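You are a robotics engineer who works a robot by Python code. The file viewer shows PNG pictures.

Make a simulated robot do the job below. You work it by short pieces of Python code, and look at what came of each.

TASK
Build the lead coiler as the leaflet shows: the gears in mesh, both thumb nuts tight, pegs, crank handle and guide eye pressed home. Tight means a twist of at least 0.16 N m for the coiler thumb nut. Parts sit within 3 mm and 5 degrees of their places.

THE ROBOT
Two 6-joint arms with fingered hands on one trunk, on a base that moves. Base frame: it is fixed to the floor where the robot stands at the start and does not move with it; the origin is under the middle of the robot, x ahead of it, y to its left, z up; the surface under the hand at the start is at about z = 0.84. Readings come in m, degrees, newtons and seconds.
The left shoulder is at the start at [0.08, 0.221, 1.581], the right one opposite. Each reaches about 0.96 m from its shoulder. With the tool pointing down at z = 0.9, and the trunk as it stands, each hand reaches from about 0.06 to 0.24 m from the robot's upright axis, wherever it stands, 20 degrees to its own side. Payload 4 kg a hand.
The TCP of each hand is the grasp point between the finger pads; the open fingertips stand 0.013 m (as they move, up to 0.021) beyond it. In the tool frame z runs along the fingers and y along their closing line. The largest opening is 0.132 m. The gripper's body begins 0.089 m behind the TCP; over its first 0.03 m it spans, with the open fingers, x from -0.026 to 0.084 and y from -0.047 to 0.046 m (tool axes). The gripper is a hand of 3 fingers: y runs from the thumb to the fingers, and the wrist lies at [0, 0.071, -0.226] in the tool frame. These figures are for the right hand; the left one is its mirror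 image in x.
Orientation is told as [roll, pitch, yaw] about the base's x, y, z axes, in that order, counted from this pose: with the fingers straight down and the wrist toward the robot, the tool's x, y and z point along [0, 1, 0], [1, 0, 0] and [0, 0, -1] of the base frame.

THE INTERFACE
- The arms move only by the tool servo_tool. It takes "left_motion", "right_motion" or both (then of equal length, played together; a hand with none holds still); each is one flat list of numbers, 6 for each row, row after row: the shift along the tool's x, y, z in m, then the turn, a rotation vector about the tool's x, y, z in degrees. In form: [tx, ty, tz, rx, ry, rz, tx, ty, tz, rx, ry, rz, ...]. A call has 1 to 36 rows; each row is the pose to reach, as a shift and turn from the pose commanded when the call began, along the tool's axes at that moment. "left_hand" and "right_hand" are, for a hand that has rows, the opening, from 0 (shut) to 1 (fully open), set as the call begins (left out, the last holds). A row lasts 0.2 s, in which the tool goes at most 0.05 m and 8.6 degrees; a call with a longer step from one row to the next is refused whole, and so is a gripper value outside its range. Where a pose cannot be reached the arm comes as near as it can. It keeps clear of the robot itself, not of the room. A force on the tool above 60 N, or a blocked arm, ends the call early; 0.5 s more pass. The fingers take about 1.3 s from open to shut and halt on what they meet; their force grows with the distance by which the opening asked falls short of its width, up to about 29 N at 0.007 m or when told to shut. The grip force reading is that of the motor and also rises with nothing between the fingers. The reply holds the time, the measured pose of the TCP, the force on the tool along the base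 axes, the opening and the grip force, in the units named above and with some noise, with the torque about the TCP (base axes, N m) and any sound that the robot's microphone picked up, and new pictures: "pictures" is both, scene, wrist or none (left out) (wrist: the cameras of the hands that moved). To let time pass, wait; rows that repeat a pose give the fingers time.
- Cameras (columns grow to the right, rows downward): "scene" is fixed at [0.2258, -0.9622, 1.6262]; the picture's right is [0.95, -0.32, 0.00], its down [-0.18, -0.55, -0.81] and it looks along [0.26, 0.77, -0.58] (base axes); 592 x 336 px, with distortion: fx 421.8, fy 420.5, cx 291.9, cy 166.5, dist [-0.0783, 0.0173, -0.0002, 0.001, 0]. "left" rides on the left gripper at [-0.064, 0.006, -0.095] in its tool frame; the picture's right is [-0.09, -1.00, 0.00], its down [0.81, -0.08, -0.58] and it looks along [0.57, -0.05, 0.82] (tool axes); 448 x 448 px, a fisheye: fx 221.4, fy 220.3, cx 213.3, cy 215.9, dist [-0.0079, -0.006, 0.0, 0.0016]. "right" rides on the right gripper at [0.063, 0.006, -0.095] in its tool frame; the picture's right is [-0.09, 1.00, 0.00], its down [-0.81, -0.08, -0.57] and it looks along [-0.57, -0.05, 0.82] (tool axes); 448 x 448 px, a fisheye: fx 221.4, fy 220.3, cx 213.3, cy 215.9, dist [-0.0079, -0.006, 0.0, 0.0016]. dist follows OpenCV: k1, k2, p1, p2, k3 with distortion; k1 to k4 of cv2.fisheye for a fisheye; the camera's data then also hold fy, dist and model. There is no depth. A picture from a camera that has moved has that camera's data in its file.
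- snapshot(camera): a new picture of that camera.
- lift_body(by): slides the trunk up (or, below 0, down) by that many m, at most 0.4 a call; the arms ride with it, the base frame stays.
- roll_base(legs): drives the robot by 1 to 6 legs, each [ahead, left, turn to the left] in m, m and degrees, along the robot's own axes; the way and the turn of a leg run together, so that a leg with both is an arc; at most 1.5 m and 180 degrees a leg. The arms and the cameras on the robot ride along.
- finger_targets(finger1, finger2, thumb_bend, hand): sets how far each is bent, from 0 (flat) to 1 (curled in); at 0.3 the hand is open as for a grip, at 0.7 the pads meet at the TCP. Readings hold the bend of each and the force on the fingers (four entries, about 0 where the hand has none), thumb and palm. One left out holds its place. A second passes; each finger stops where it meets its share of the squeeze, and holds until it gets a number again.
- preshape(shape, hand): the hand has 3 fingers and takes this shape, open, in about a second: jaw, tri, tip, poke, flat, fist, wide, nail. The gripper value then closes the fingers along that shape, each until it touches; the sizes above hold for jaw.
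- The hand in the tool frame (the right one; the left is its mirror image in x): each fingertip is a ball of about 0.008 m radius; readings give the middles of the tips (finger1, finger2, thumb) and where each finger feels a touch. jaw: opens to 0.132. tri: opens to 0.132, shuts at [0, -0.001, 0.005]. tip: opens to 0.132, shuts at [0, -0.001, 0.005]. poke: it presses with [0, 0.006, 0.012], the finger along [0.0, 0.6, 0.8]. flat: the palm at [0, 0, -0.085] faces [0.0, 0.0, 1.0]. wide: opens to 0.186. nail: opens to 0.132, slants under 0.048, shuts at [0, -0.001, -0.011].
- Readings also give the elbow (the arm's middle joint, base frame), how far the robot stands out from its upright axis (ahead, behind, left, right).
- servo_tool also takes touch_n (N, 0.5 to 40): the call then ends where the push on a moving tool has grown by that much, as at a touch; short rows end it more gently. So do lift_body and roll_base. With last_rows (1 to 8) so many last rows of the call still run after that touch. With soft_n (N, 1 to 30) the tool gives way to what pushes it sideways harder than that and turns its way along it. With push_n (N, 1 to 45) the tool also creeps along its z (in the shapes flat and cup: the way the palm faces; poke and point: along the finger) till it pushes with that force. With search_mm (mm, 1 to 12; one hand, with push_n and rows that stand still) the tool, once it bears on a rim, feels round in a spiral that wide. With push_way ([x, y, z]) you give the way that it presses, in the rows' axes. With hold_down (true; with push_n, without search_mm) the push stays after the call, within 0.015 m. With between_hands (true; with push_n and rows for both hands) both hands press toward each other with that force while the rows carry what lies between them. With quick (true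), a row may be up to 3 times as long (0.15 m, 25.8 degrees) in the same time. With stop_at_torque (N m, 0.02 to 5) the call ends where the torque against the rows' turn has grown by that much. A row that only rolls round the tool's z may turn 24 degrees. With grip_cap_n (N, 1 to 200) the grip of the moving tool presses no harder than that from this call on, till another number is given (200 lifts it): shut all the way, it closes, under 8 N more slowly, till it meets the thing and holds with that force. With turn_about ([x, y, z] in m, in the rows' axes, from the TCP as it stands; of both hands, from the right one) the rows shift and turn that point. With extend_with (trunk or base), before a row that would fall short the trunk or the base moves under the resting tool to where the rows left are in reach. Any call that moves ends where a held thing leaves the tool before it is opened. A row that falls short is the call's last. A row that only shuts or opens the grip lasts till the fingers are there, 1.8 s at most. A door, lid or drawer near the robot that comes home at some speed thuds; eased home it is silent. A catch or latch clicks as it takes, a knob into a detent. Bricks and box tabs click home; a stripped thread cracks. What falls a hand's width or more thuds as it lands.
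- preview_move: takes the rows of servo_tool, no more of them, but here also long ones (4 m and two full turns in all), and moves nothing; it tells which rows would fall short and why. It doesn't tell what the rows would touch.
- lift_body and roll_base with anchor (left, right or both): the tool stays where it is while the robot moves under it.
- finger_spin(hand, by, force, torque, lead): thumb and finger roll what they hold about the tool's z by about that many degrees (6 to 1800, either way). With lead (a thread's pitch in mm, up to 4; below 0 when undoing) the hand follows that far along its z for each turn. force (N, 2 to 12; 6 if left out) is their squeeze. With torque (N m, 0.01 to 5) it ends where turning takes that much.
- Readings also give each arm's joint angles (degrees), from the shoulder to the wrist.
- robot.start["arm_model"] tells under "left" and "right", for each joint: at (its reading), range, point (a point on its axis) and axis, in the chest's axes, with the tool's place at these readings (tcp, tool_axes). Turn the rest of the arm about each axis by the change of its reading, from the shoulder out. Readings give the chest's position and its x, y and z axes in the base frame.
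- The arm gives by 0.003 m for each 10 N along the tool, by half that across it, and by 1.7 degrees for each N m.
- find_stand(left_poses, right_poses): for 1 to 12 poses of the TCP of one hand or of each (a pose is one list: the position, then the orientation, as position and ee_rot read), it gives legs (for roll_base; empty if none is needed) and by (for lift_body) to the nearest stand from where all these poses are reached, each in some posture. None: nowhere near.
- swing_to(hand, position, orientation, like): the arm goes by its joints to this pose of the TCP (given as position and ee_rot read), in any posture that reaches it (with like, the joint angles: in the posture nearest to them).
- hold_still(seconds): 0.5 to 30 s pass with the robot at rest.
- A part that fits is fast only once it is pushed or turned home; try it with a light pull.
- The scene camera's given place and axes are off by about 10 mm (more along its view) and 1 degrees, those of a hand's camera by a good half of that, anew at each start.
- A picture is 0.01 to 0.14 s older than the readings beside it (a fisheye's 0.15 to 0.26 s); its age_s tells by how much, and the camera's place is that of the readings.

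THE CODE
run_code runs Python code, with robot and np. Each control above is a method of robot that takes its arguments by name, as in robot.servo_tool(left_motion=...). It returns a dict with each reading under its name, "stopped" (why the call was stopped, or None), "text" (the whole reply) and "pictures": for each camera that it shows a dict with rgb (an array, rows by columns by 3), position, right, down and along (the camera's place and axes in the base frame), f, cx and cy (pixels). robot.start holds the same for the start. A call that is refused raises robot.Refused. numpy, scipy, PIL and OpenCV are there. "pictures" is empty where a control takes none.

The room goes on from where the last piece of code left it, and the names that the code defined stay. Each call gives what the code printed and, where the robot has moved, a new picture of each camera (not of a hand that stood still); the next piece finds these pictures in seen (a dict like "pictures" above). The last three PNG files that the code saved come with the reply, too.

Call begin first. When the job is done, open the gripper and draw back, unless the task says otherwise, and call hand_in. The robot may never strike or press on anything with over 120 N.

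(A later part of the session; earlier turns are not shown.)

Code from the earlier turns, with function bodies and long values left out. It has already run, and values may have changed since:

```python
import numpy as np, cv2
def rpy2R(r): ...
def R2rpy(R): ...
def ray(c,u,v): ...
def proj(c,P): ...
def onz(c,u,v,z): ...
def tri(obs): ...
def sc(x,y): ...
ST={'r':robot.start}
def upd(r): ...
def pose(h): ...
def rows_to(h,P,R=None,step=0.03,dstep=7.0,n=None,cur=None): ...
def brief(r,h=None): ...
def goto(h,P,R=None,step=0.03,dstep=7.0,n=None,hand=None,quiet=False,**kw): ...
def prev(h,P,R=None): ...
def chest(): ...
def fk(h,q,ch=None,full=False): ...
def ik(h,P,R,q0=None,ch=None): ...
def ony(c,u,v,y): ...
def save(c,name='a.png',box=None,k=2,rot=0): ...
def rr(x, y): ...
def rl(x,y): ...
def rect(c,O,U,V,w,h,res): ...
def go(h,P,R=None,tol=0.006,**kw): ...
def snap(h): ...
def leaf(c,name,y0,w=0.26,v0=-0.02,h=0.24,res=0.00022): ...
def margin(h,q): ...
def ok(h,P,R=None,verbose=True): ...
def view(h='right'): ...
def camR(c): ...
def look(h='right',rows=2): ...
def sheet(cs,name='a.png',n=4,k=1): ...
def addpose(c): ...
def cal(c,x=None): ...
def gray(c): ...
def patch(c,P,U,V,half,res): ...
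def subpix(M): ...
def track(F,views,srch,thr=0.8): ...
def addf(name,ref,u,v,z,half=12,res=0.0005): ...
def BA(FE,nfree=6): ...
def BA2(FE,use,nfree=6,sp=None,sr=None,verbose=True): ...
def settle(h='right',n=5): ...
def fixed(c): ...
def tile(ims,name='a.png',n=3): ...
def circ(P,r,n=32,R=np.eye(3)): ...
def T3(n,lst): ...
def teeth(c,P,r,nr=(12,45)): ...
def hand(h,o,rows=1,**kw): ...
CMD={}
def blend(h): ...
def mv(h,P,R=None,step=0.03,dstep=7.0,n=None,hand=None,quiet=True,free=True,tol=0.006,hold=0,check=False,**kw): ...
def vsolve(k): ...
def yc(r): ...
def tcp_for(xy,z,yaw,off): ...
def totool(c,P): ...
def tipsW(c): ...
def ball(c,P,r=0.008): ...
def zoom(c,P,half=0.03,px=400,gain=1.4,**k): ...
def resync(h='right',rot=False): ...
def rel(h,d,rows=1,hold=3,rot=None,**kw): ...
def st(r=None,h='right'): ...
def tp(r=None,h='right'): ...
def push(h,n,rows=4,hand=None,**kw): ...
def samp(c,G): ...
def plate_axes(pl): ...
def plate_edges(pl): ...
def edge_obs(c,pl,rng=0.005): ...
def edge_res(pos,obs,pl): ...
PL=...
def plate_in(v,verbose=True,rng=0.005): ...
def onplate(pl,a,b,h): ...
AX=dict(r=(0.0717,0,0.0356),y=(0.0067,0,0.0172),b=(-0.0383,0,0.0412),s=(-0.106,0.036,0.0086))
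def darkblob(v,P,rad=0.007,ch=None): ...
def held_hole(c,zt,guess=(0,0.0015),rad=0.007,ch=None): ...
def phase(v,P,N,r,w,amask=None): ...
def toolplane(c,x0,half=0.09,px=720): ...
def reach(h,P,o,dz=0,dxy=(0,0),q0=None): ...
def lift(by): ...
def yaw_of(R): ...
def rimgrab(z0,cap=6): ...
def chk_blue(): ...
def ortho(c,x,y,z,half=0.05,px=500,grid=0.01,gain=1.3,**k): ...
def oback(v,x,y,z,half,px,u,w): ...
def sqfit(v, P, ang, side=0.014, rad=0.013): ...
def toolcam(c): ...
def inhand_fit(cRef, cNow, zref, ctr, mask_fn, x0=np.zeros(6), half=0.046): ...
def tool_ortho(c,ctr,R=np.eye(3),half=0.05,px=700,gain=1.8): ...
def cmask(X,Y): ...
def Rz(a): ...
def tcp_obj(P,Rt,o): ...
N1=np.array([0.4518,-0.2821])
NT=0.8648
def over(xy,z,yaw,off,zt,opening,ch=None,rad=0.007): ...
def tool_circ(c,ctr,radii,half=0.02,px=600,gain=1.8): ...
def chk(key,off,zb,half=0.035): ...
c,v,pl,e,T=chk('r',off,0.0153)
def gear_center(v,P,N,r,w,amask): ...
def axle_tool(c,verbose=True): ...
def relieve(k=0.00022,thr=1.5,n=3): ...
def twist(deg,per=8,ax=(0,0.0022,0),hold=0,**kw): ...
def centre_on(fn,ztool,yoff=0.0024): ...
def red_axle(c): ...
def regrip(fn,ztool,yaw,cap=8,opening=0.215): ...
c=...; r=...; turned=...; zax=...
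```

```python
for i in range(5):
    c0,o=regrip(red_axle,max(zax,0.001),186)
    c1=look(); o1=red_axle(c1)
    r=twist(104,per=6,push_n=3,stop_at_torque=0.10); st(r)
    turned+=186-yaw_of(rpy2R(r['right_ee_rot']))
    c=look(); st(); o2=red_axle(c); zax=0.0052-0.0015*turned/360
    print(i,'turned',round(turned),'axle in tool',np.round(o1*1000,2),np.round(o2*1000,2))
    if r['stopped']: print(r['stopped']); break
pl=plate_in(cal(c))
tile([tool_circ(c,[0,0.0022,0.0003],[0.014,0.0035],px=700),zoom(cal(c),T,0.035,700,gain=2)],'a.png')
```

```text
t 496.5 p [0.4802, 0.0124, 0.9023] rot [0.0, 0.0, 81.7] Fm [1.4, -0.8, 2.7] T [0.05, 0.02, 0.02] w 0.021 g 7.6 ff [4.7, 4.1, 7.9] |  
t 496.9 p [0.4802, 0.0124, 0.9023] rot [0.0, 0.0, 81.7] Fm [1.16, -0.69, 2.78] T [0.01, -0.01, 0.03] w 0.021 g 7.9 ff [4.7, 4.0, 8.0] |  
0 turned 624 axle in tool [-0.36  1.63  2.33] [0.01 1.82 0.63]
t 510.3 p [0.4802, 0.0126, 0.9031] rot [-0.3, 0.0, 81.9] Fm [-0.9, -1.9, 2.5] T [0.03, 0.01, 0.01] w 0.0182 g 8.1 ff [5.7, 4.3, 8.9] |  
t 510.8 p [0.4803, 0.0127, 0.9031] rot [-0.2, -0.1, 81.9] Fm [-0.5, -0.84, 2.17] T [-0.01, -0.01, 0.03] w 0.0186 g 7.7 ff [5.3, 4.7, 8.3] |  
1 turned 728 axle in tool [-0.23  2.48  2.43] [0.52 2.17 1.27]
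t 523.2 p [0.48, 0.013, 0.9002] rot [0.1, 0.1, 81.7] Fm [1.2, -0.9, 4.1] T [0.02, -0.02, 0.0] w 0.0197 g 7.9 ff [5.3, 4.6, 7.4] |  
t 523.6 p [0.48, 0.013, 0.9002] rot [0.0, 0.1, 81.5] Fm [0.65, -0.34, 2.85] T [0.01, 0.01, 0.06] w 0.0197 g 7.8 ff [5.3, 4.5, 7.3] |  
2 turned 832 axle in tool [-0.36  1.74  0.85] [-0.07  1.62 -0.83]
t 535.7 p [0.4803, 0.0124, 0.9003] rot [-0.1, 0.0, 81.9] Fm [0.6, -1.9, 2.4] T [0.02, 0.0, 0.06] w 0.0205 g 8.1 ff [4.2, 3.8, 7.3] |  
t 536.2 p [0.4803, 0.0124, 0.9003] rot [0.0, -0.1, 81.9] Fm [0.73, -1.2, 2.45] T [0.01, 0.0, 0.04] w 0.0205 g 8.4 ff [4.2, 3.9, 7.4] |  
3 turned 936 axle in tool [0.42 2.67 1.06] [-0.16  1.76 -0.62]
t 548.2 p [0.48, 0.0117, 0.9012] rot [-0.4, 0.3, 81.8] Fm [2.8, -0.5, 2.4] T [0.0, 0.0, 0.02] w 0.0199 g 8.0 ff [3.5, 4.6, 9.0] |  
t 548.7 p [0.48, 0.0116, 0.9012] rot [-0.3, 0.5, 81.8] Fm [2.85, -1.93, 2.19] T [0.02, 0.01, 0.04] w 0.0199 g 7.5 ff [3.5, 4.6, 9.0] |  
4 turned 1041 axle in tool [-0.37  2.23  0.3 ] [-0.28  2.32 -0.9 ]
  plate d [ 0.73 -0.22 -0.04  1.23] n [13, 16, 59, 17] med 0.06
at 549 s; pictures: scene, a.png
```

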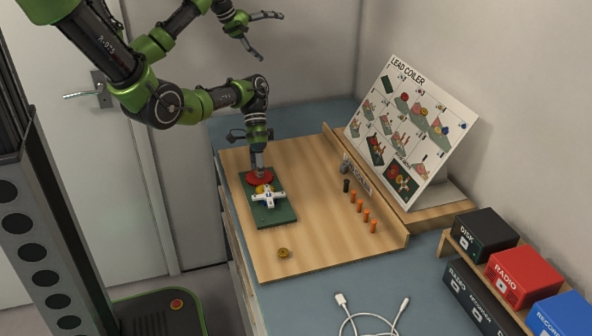

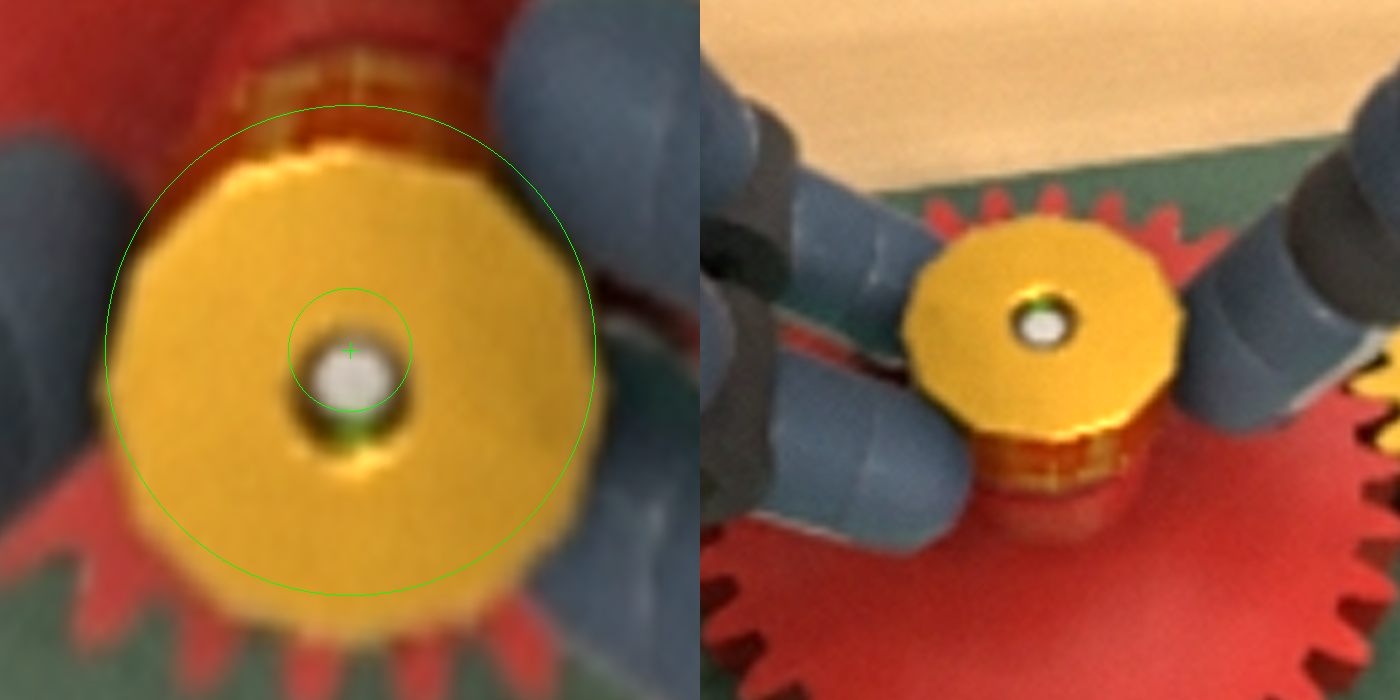

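```python
for i in range(5):
    c0,o=regrip(red_axle,0.0015,186)
    c1=look(); o1=red_axle(c1)
    r=twist(104,per=6,push_n=3,stop_at_torque=0.10); st(r)
    turned+=186-yaw_of(rpy2R(r['right_ee_rot']))
    c=look(); st(); o2=red_axle(c)
    print(i,'turned',round(turned),'axle in tool',np.round(o1*1000,2),np.round(o2*1000,2))
    if r['stopped']: print(r['stopped']); break
pl=plate_in(cal(c))
tile([tool_circ(c,[0,0.0022,0.0003],[0.014,0.0035],px=700),zoom(cal(c),T,0.035,700,gain=2)],'a.png')
```

```text
t 561.3 p [0.4819, 0.0125, 0.9019] rot [-0.3, 0.3, 81.9] Fm [2.2, -1.0, 2.4] T [0.01, -0.03, 0.04] w 0.0202 g 7.9 ff [4.2, 3.9, 8.6] |  
t 561.8 p [0.4819, 0.0125, 0.902] rot [-0.3, 0.3, 81.8] Fm [2.98, -1.4, 2.51] T [-0.01, 0.01, -0.01] w 0.0202 g 8.1 ff [4.3, 4.0, 8.5] |  
0 turned 1145 axle in tool [0.6  2.21 1.19] [ 1.23  2.33 -0.39]
t 576.1 p [0.4793, 0.0114, 0.9014] rot [-0.3, 0.0, 82.0] Fm [-0.5, -2.3, 2.5] T [0.01, 0.02, 0.04] w 0.0204 g 7.9 ff [5.4, 3.6, 8.0] |  
t 576.6 p [0.4793, 0.0114, 0.9014] rot [-0.2, 0.0, 82.0] Fm [-0.81, -1.05, 2.52] T [0.02, 0.01, 0.0] w 0.0204 g 8.0 ff [5.3, 3.5, 7.9] |  
1 turned 1249 axle in tool [-0.12  2.95  0.74] [ 0.75  3.13 -0.58]
t 590.0 p [0.4807, 0.0129, 0.9005] rot [-0.2, 0.2, 82.0] Fm [-2.1, -1.2, 4.5] T [-0.01, 0.01, 0.01] w 0.0196 g 8.1 ff [5.8, 4.3, 8.9] |  
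t 590.5 p [0.4808, 0.0129, 0.9005] rot [-0.2, 0.2, 82.0] Fm [-2.24, -1.46, 4.2] T [0.01, 0.0, 0.06] w 0.0196 g 8.6 ff [5.8, 4.2, 8.8] |  
2 turned 1353 axle in tool [-0.47  2.2   1.21] [ 0.74  1.96 -0.71]
t 604.7 p [0.4815, 0.0138, 0.9013] rot [-0.1, 0.3, 82.1] Fm [5.1, -2.9, 3.6] T [0.03, -0.02, 0.01] w 0.0205 g 7.7 ff [3.9, 4.9, 10.0] |  
t 605.1 p [0.4815, 0.0138, 0.9014] rot [-0.1, 0.3, 82.0] Fm [5.17, -2.65, 3.66] T [-0.01, -0.07, 0.0] w 0.0205 g 7.8 ff [3.9, 5.0, 9.9] |  
3 turned 1457 axle in tool [1.08 2.85 1.68] [ 1.3   1.89 -0.08]
t 617.2 p [0.4843, 0.0162, 0.9026] rot [-0.1, 0.1, 159.8] Fm [0.5, 2.7, -0.1] T [0.0, -0.01, 0.03] w 0.0189 g 7.9 ff [5.6, 3.8, 8.1] | stopped in row 6 (right hand): the torque grew by the amount asked; the commanded pose is now the measured one 
t 617.6 p [0.4842, 0.0162, 0.9026] rot [-0.1, 0.1, 159.9] Fm [0.7, 1.74, 0.22] T [0.03, -0.01, 0.03] w 0.0188 g 5.6 ff [5.0, 3.4, 6.6] |  
4 turned 1483 axle in tool [0.4  3.06 1.64] [2.58 2.36 0.85]
stopped in row 6 (right hand): the torque grew by the amount asked; the commanded pose is now the measured one
  plate d [ 0.86  0.09 -0.01  0.88] n [7, 0, 31, 27] med 0.07
at 618 s; pictures: scene, right, a.png
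```

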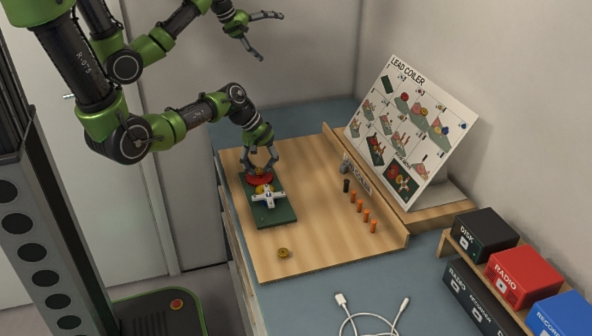

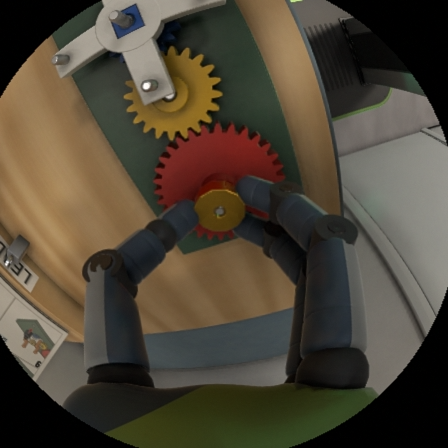

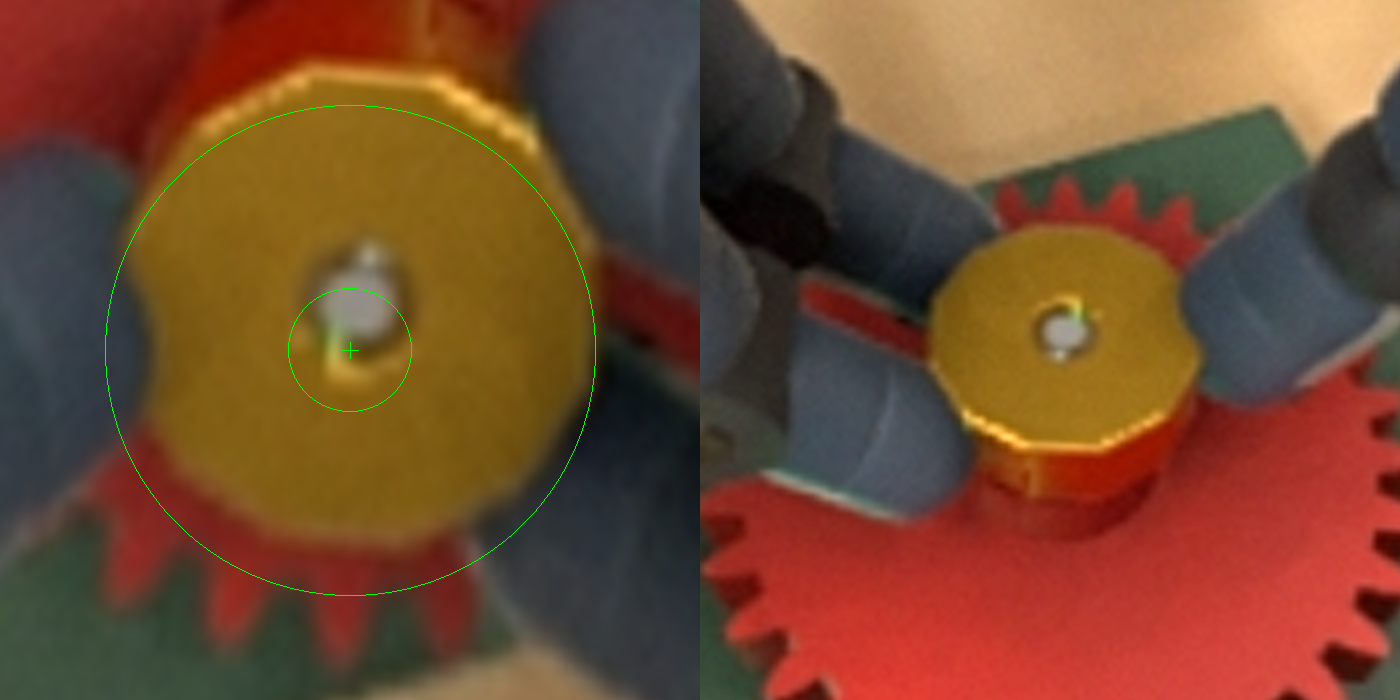

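```python
def torque(n=4,ax=(0,0.0024,0)):
    Ts=[];Fs=[]
    for i in range(n):
        r=upd(robot.servo_tool(right_motion=[0]*6)); Ts.append(r['right_wrist_torque']);Fs.append(r['right_force'])
    Tm=np.mean(Ts,0);F=np.mean(Fs,0); R=rpy2R(r['right_ee_rot'])
    return (Tm-np.cross(R@np.array(ax),F))[2],F
c0,o=regrip(red_axle,0.0,186,cap=20)
print('open bias n/a; gripped',torque(8)); st(); tp()
c=look(); c_s=c
for i in range(12):
    r=twist(3,per=3,ax=(0,0.0024,0),hold=1); tq,F=torque(4)
    print(i,round(yaw_of(rpy2R(ST['r']['right_ee_rot'])),1),round(tq,3),np.round(F,1),ST['r']['right_finger_force'],ST['r']['right_width'])
    if tq>0.19: break
c=look(); tp(); pl=plate_in(cal(c))
tile([tool_circ(c_s,[0,0.0022,0.0003],[0.014,0.0035],px=700),tool_circ(c,[0,0.0022,0.0003],[0.014,0.0035],px=700)],'a.png')
```

```text
open bias n/a; gripped (np.float64(-0.026263496256174804), array([1.45  , 0.6625, 0.1625]))
t 625.6 p [0.4821, 0.0152, 0.9021] rot [-0.1, 0.1, -174.3] Fm [0.96, 0.48, -0.04] T [-0.01, 0.04, -0.06] w 0.019 g 13.8 ff [7.1, 6.5, 13.7] |  
   tips [[11.4, 17.9, 5.7], [-13.2, 14.4, 4.8], [-0.2, -16.6, 4.2]] touch [[7.9, 13.1, 4.5], [-7.0, 12.1, 4.9], [-1.2, -10.9, 4.5]]
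0 183.2 0.039 [ 1.9 -0.4  0.2] 20.1 0.0189
1 180.3 0.147 [ 0.9 -0.2  0. ] 20.0 0.0187
2 177.6 0.136 [ 1.4 -0.5 -0.1] 19.9 0.0186
3 174.6 0.193 [ 1.2 -1.1 -0.2] 19.9 0.0187
   tips [[11.1, 16.8, 4.6], [-12.0, 14.5, 4.8], [-0.2, -16.6, 4.2]] touch [[7.9, 12.7, 4.8], [-8.1, 11.0, 5.1], [0.4, -10.8, 4.2]]
  plate d [-0.29  0.07 -0.05  1.1 ] n [5, 0, 27, 22] med 0.07
at 635 s; pictures: scene, right, a.png
```

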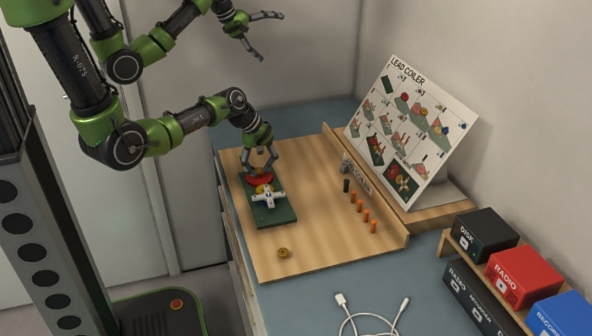

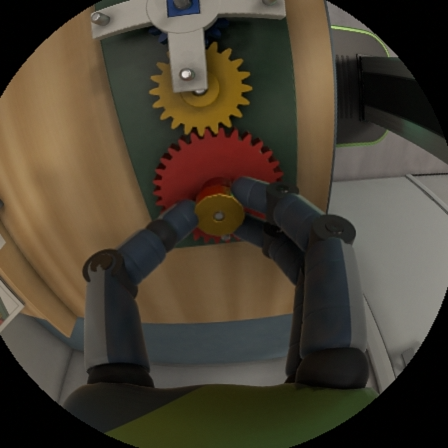

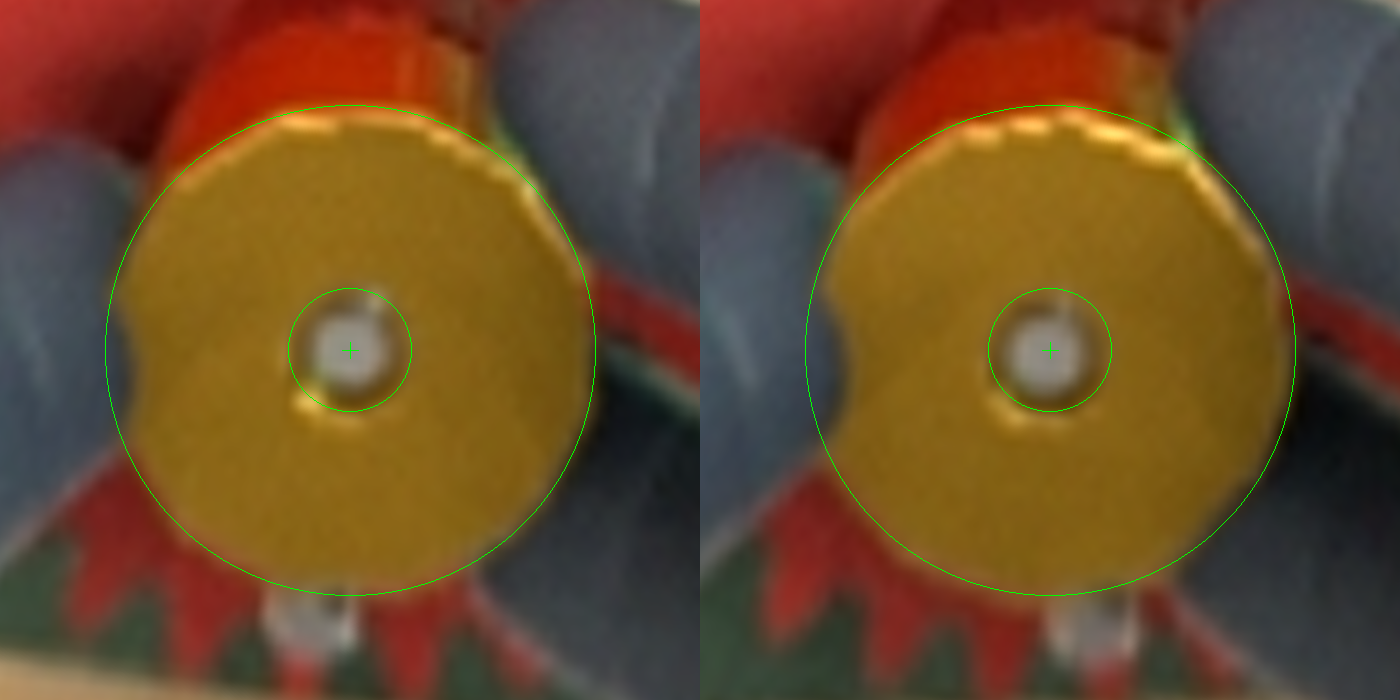

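```python
print(torque(8))
for i in range(10):
    r=twist(2,per=2,ax=(0,0.0024,0),hold=1); tq,F=torque(6)
    print(i,round(yaw_of(rpy2R(ST['r']['right_ee_rot'])),1),round(tq,3),np.round(F,1),ST['r']['right_finger_force'],ST['r']['right_width'],[k for k in r if 'sound' in k or 'mic' in k])
    if tq>0.235: break
c2=look(); tp(); pl=plate_in(cal(c2))
Tn=onplate(pl,*AX['r'])
def nutview(c):
    v=cal(c); Tn=onplate(plate_in(v,False),*AX['r']); return ortho(v,*Tn,0.018,600,grid=0,gain=1.8)
tile([nutview(c_s),nutview(c),nutview(c2)],'a.png')
```

```text
(np.float64(0.19352984785198832), array([ 1.425, -0.75 ,  0.1  ]))
0 172.3 0.203 [ 1.2 -1.1  0.2] 20.0 0.0187 []
1 170.5 0.223 [ 2.8 -1.2  0.3] 19.9 0.0182 []
2 168.4 0.214 [ 2.  -1.6 -0.2] 20.1 0.0182 []
3 166.6 0.231 [ 1.2 -1.3 -0. ] 19.9 0.0182 []
4 164.5 0.256 [ 1.5 -0.8  0.2] 20.5 0.0183 []
   tips [[12.8, 15.8, 4.0], [-11.9, 14.9, 3.4], [0.5, -19.0, 3.8]] touch [[8.0, 12.8, 3.7], [-7.8, 10.9, 3.6], [1.1, -11.7, 4.1]]
  plate d [-0.32 -0.68 -0.05  0.51] n [7, 0, 30, 24] med 0.05
at 651 s; pictures: scene, right, a.png
```

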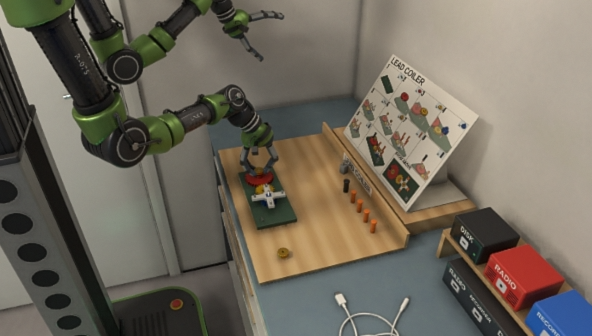

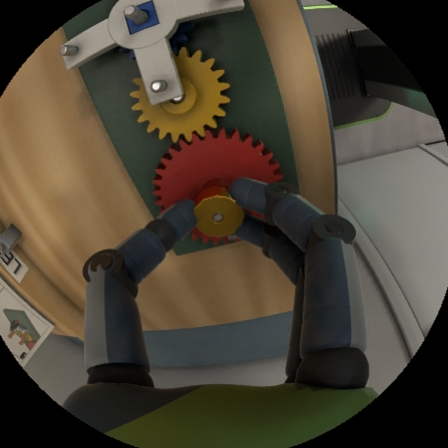

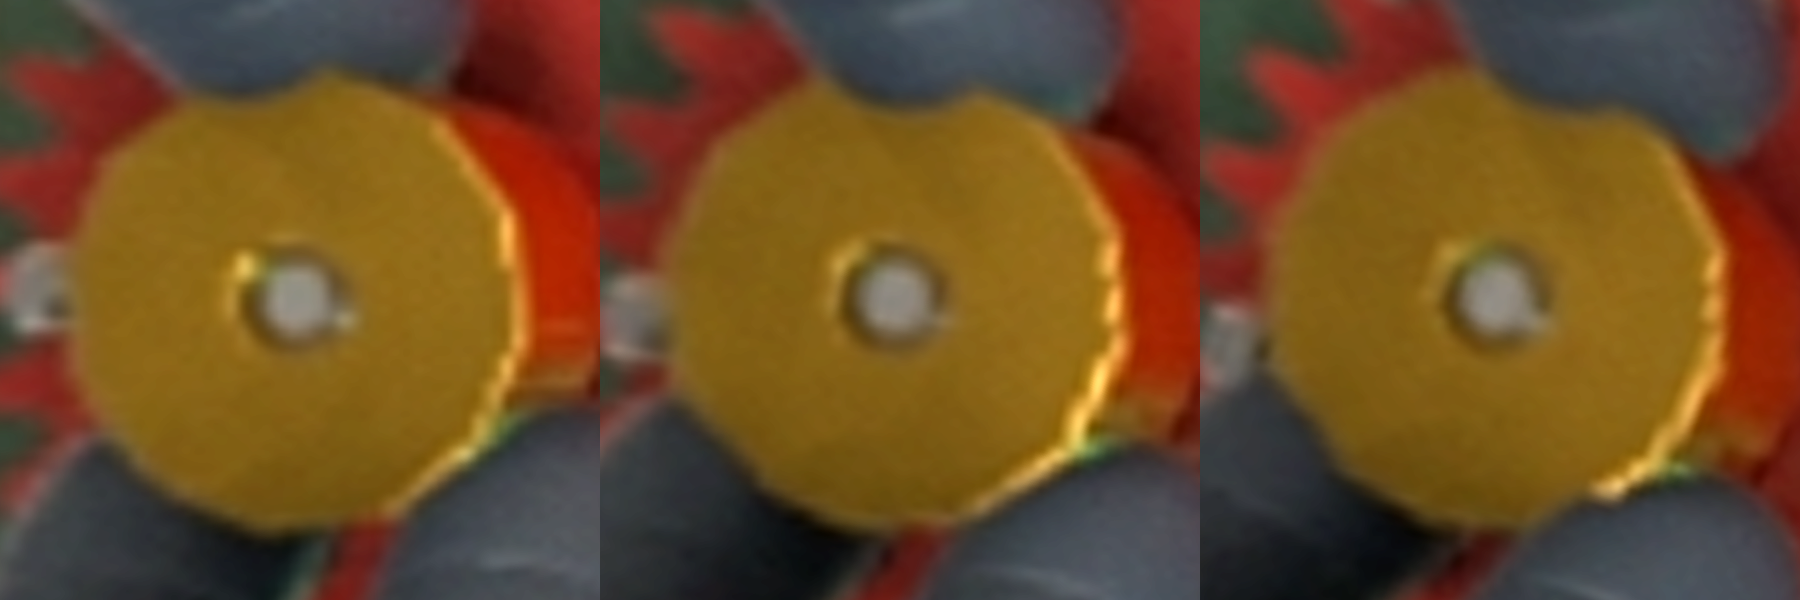

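```python
print('held',torque(8))
hand('right',0.25,rows=2,grip_cap_n=8)
print('free',torque(8))
p=CMD['right']['p']; mv('right',[p[0],p[1],0.95],step=0.01)
mv('right',[0.47,-0.2,0.95],[0,0,140],check=True)
c,P,o=over(N1,0.882,140,(0,0.0024),NT,0.31)
tile([ortho(cal(c),*P,0.025,600,circles=[(*P[:2],0.014)])],'b.png')
p=CMD['right']['p']+c['tR']@np.array([o[0],o[1]-0.0024,0])
mv('right',[p[0],p[1],0.872],step=0.006,free=False)
cA,cB=rimgrab(0.860,cap=8)
tile([tool_circ(cB,[0,0.0024,0.0003],[0.014,0.0035],px=700)],'c.png')
```

```text
held (np.float64(0.254163642354689), array([ 1.175 , -0.6875,  0.3125]))
free (np.float64(-0.008890571625751825), array([-0.2125,  0.    ,  0.025 ]))
seen [ 0.4521 -0.2819  0.8648] 0.003426029342114177 [-0.0016  0.0028  0.0162]
t 666.9 p [0.4543, -0.2826, 0.8671] rot [0.1, 0.0, 140.2] Fm [-0.4, 0.5, 0.3] T [-0.01, 0.04, 0.02] w 0.0416 g 0.0 ff [0.1, 0.1, 0.1] | stopped in row 6 (right hand): the force on the tool changed by as much as was asked; the commanded pose now l 
   tips [[12.0, 28.0, 4.8], [-11.9, 27.5, 5.1], [0.6, -30.1, 3.9]] touch []
t 668.2 p [0.4528, -0.2822, 0.8672] rot [0.1, -0.1, 140.2] Fm [-0.7, 0.74, 2.98] T [0.03, 0.1, 0.02] w 0.0413 g 0.1 ff [4.0, 0.9, 0.0] |  
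   tips [[12.1, 28.7, 4.5], [-12.6, 29.0, 4.5], [0.6, -30.1, 3.9]] touch [[12.5, 28.7, 15.0], [-11.0, 28.1, 14.5], None]
t 671.0 p [0.4544, -0.2841, 0.8668] rot [0.1, -0.1, 140.2] Fm [-0.66, -0.08, 2.47] T [0.0, 0.08, 0.01] w 0.0187 g 7.9 ff [7.2, 3.5, 7.4] |  
   tips [[11.4, 16.9, 4.8], [-12.2, 16.4, 5.1], [0.0, -17.6, 3.9]] touch [[9.1, 14.3, 8.8], [-6.9, 12.1, 6.5], [0.3, -12.0, 4.0]]
t 672.4 p [0.4544, -0.2841, 0.8667] rot [0.1, -0.1, 140.2] Fm [-0.01, -0.13, 4.78] T [0.0, 0.05, 0.01] w 0.0187 g 7.7 ff [7.2, 4.0, 8.2] |  
   tips [[11.4, 16.9, 4.8], [-12.2, 16.4, 5.1], [0.0, -17.6, 3.9]] touch [[9.0, 13.7, 8.5], [-7.9, 11.9, 7.0], [-0.4, -12.3, 5.1]]
t 674.2 p [0.4526, -0.2841, 0.8743] rot [0.1, 0.0, 140.2] Fm [-0.21, 0.43, -0.68] T [0.0, -0.02, -0.02] w 0.0184 g 8.1 ff [3.9, 3.4, 6.8] |  
   tips [[12.0, 18.5, 6.0], [-12.2, 16.4, 5.1], [0.0, -17.6, 3.9]] touch [[6.0, 13.0, 4.7], [-6.9, 12.2, 4.5], [-0.1, -11.6, 4.1]]
t 675.5 p [0.4527, -0.284, 0.8744] rot [0.1, 0.0, 140.2] Fm [-0.09, -0.18, -0.43] T [0.01, 0.0, 0.02] w 0.0184 g 8.1 ff [3.9, 3.4, 7.0] |  
   tips [[12.0, 18.5, 6.0], [-12.2, 16.4, 5.1], [0.0, -17.6, 3.9]] touch [[6.7, 13.4, 4.9], [-6.1, 12.1, 4.6], [0.0, -10.6, 3.7]]
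at 676 s; pictures: scene, right, b.png, a.png, c.png
```

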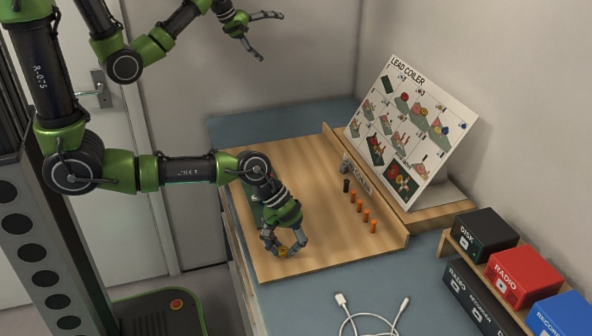

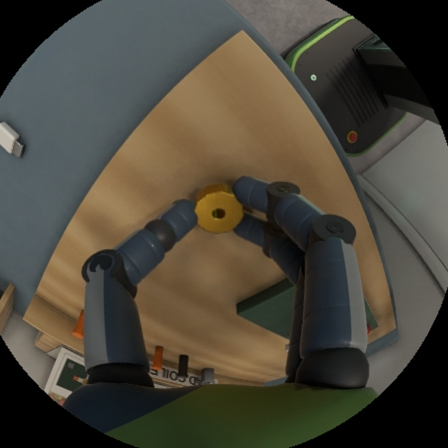

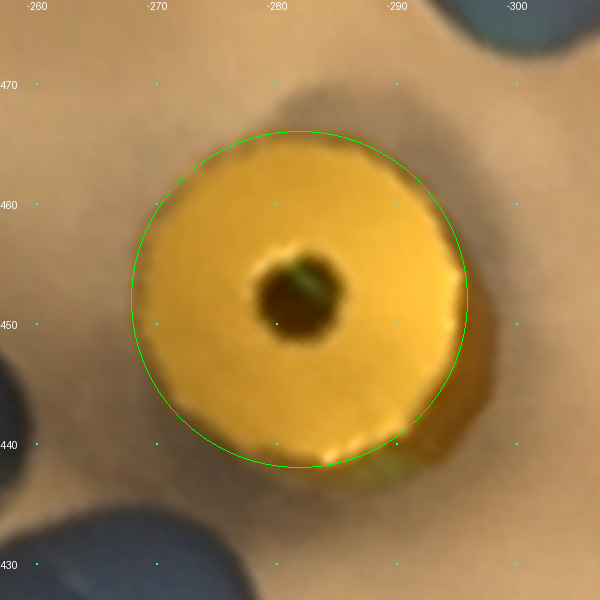

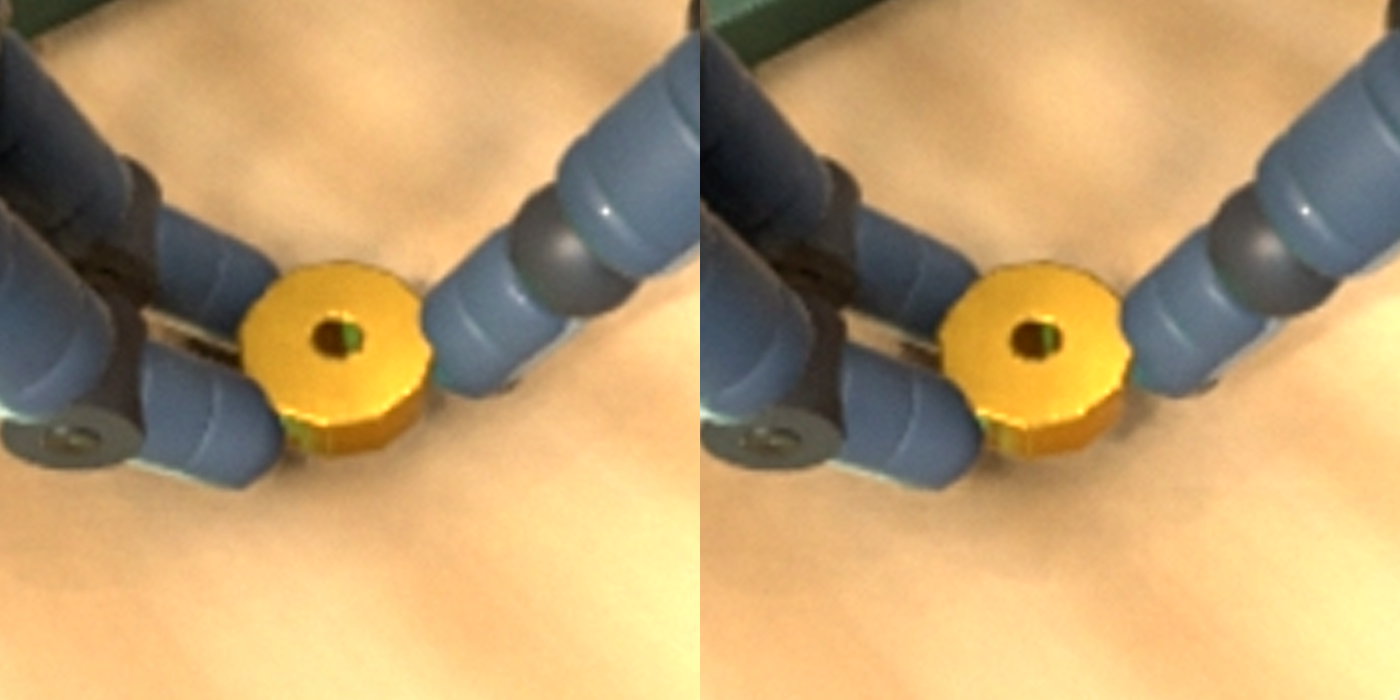

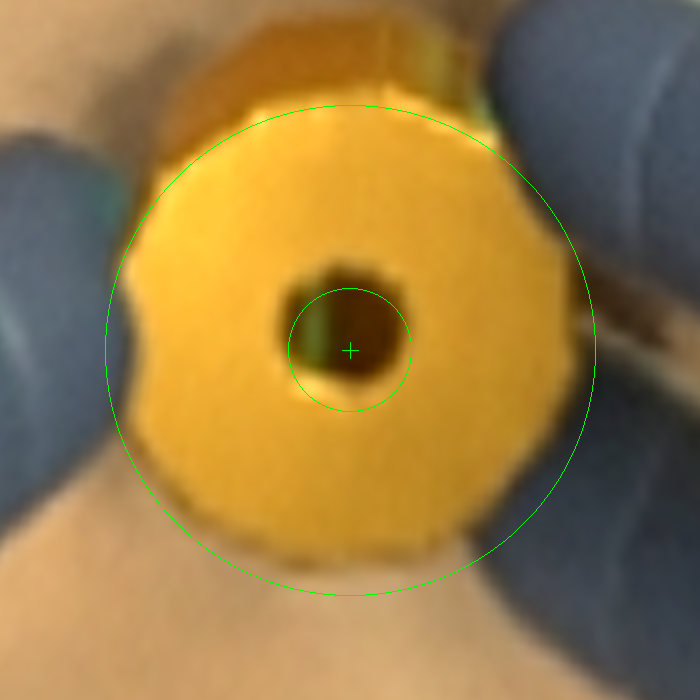

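```python
off=np.array([0.0011,0.002])
p=CMD['right']['p']; mv('right',[p[0],p[1],0.945],step=0.012)
T=onplate(PL,*AX['b'])
mv('right',tcp_for(T,0.945,172,off),[0,0,172],step=0.015,check=True)
mv('right',tcp_for(T,0.927,172,off),[0,0,172],step=0.006,check=True)
for i in range(3):
    c,v,pl,e,T=chk('b',off,0.0153)
    if np.hypot(*e[:2])<0.0005 and e[2]>-0.004: break
    rel('right',[e[0],e[1],min(0,e[2]+0.0025)],hold=1)
Th=onplate(pl,-0.0383,0,0.0262)
tile([tool_circ(c,[*off,0.0003],[0.014,0.0035],px=700),zoom(v,T,0.035,700,gain=1.6,marks=[circ(Th,0.017),circ(Th,0.004),circ(T,0.003)])],'a.png')
```

```text
t 682.0 p [0.4768, -0.0937, 0.9278] rot [0.1, -0.3, 171.8] Fm [-0.2, 0.15, -0.7] T [-0.01, -0.03, 0.0] w 0.0186 g 7.7 ff [4.6, 3.3, 7.4] |  
  plate d [-0.2   0.2  -0.08  1.27] n [7, 24, 22, 40] med 0.05
err mm [-0.0349 -1.1963 -4.7749]
t 683.0 p [0.4766, -0.0961, 0.9253] rot [0.1, -0.3, 171.8] Fm [0.08, 0.23, -0.53] T [-0.07, 0.02, 0.03] w 0.0186 g 8.4 ff [4.5, 3.3, 7.4] |  
  plate d [-0.8  -0.75  0.03  0.58] n [7, 23, 23, 40] med 0.05
err mm [-0.3778  0.2414 -2.9635]
at 683 s; pictures: scene, right, a.png
```

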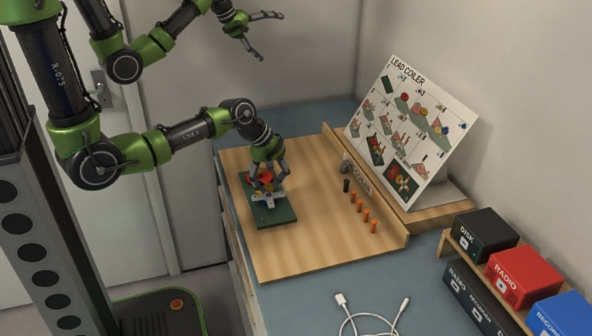

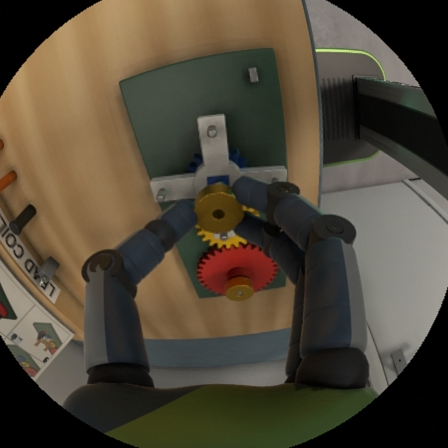

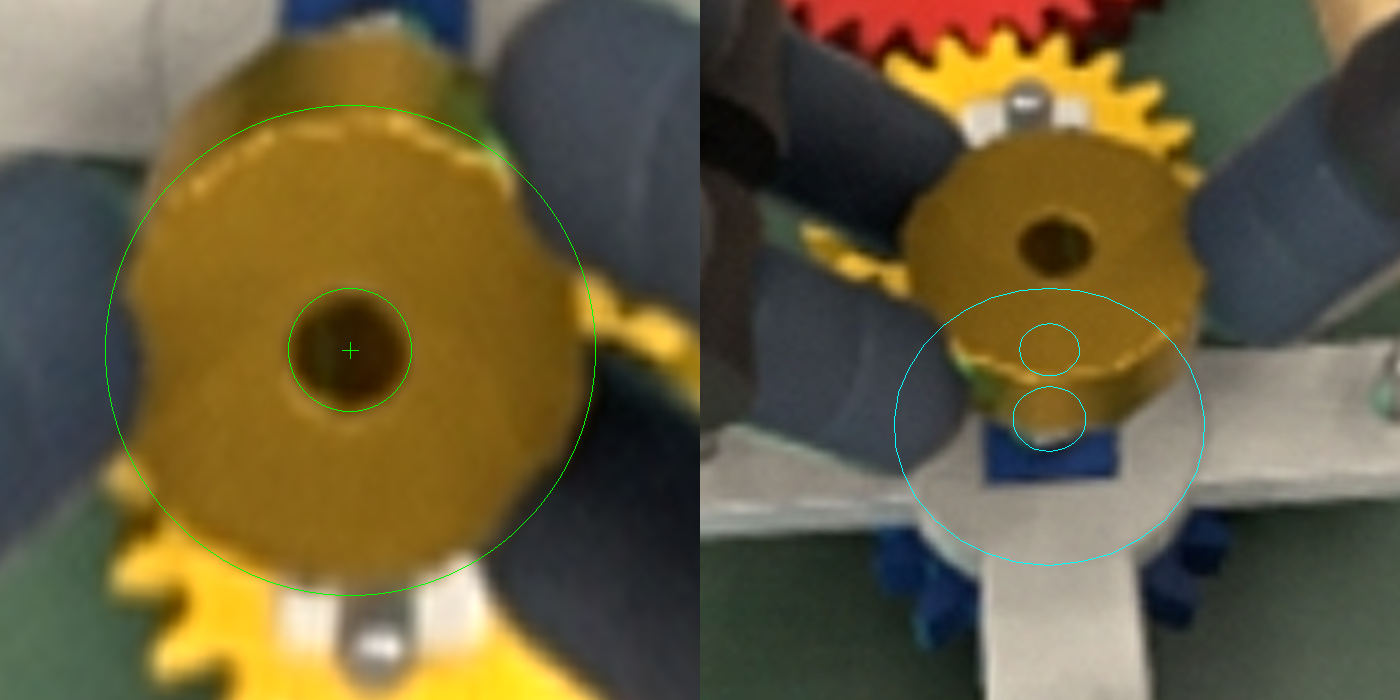

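```python
def blue_axle(c):
    pl=plate_in(cal(c),False); return totool(c,onplate(pl,*AX['b']))
for i in range(2):
    r=push('right',3,rows=10); st(r)
    if r['right_mean force'][2]>2: break
c=look(); st(); tp(); print(np.round(blue_axle(c)*1000,2))
tile([tool_circ(c,[*off,0.0003],[0.014,0.0035],px=700),zoom(cal(c),T,0.035,700,gain=1.6)],'a.png')
```

```text
t 685.7 p [0.4767, -0.0956, 0.9133] rot [0.2, -0.3, 171.8] Fm [-0.21, -0.41, -0.45] T [-0.01, 0.0, 0.0] w 0.0199 g 6.2 ff [4.2, 2.8, 5.2] |  
t 687.8 p [0.477, -0.0954, 0.9128] rot [0.2, -0.3, 171.8] Fm [-0.91, -2.52, 2.22] T [-0.05, 0.0, 0.0] w 0.0186 g 8.5 ff [6.3, 3.6, 7.2] |  
t 688.3 p [0.4772, -0.096, 0.9127] rot [0.2, -0.2, 171.8] Fm [-1.0, -2.9, 2.91] T [-0.04, 0.03, -0.01] w 0.0186 g 7.8 ff [6.3, 3.7, 7.3] |  
   tips [[11.1, 17.5, 5.4], [-12.2, 16.4, 5.1], [0.0, -17.6, 3.9]] touch [[7.6, 13.1, 5.3], [-6.8, 12.0, 5.1], [0.4, -10.8, 3.4]]
[0.49 2.22 5.62]
at 688 s; pictures: scene, right, a.png
```

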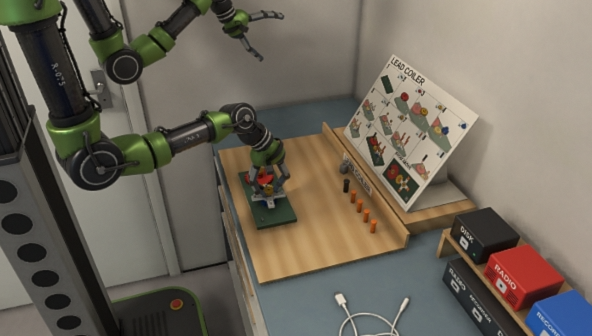

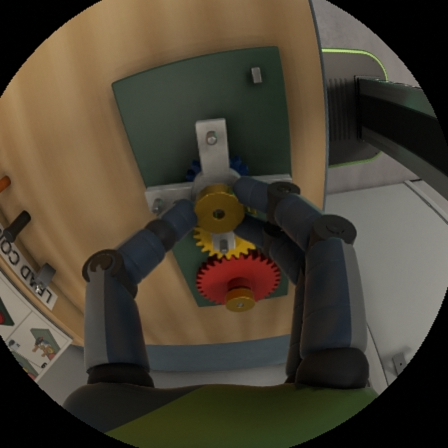

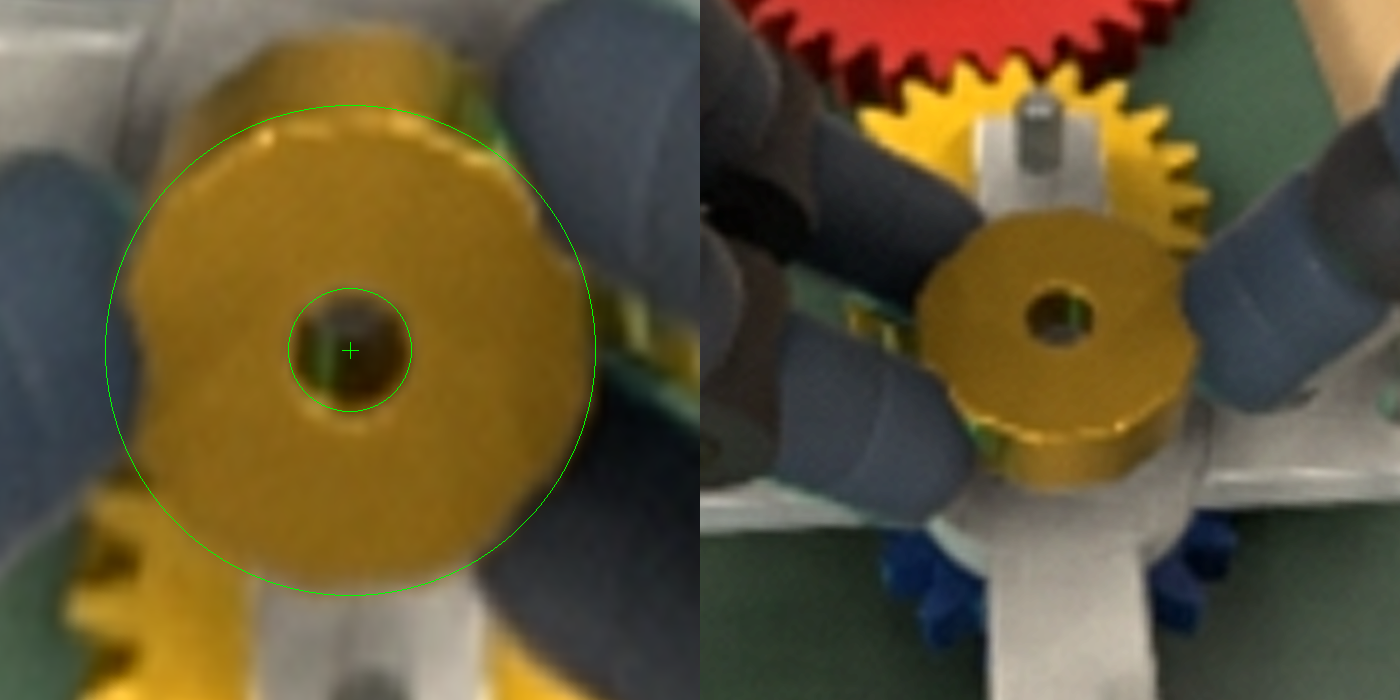

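```python
relieve()
r=twist(88,push_n=2.5,ax=(0.0005,0.0022,0),stop_at_torque=0.12); st(r); turned=88
for i in range(7):
    zax=0.0012+max(0,0.0045-0.0011*turned/360)
    c0,o=regrip(blue_axle,zax,182,opening=0.2)
    c1=look(); o1=blue_axle(c1)
    r=twist(98,per=7,push_n=2,stop_at_torque=0.10); st(r)
    turned+=182-yaw_of(rpy2R(r['right_ee_rot']))
    c=look(); o2=blue_axle(c)
    print(i,'turned',round(turned),'axle in tool',np.round(o1*1000,2),np.round(o2*1000,2))
    if r['stopped']: print(r['stopped']); break
pl=plate_in(cal(c))
tile([tool_circ(c,[0,0.0022,0.0003],[0.014,0.0035],px=700),zoom(cal(c),T,0.06,700,gain=1.6)],'a.png')
```

```text
t 692.1 p [0.4756, -0.0979, 0.9122] rot [-0.2, 0.0, 83.9] Fm [1.6, -0.5, 1.5] T [0.01, 0.01, 0.01] w 0.0182 g 8.2 ff [5.8, 4.8, 7.4] |  
t 703.7 p [0.4756, -0.0985, 0.9113] rot [-0.3, 0.2, 83.8] Fm [4.1, -1.2, 1.7] T [0.01, -0.04, -0.01] w 0.0187 g 8.2 ff [4.4, 5.0, 7.4] |  
0 turned 186 axle in tool [0.27 1.8  5.16] [0.24 2.26 3.82]
t 716.3 p [0.4749, -0.0977, 0.9098] rot [-0.4, 0.0, 83.9] Fm [5.4, -0.9, 1.3] T [0.02, -0.01, 0.02] w 0.0196 g 8.2 ff [4.1, 5.2, 7.4] |  
1 turned 284 axle in tool [0.89 2.06 4.87] [0.47 2.15 3.06]
t 728.9 p [0.475, -0.098, 0.9101] rot [-0.4, 0.1, 84.0] Fm [0.4, -2.4, 2.1] T [-0.02, -0.02, 0.07] w 0.0208 g 7.9 ff [3.9, 2.6, 7.1] |  
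2 turned 382 axle in tool [0.43 2.45 4.08] [0.17 2.42 2.35]
t 740.5 p [0.4733, -0.0969, 0.91] rot [-0.3, -0.2, 84.2] Fm [-0.3, 0.6, 1.4] T [0.02, -0.01, 0.05] w 0.0216 g 8.0 ff [3.6, 3.4, 5.2] |  
3 turned 480 axle in tool [-0.    1.93  3.59] [-0.65  2.05  1.65]
t 752.8 p [0.4751, -0.0977, 0.9089] rot [-0.5, -0.1, 84.2] Fm [2.6, -1.1, 2.8] T [0.04, -0.02, 0.04] w 0.0202 g 8.2 ff [3.4, 2.9, 5.2] |  
4 turned 578 axle in tool [0.03 1.85 3.41] [0.09 2.07 1.24]
t 763.8 p [0.4752, -0.0972, 0.9099] rot [-0.2, 0.1, 83.7] Fm [4.2, -2.4, 1.1] T [-0.02, -0.01, 0.02] w 0.0204 g 8.0 ff [3.4, 4.4, 6.9] |  
5 turned 676 axle in tool [0.43 2.07 3.32] [0.53 2.   2.12]
t 775.5 p [0.4741, -0.0975, 0.9105] rot [-0.2, 0.0, 84.0] Fm [2.8, -0.8, 1.6] T [0.03, 0.0, 0.06] w 0.0205 g 8.3 ff [3.9, 4.0, 6.4] |  
6 turned 774 axle in tool [-0.48  1.75  3.33] [-0.5   2.79  1.5 ]
  plate d [ 0.22  1.04 -0.08  2.54] n [8, 21, 59, 11] med 0.08
at 776 s; pictures: scene, right, a.png
```

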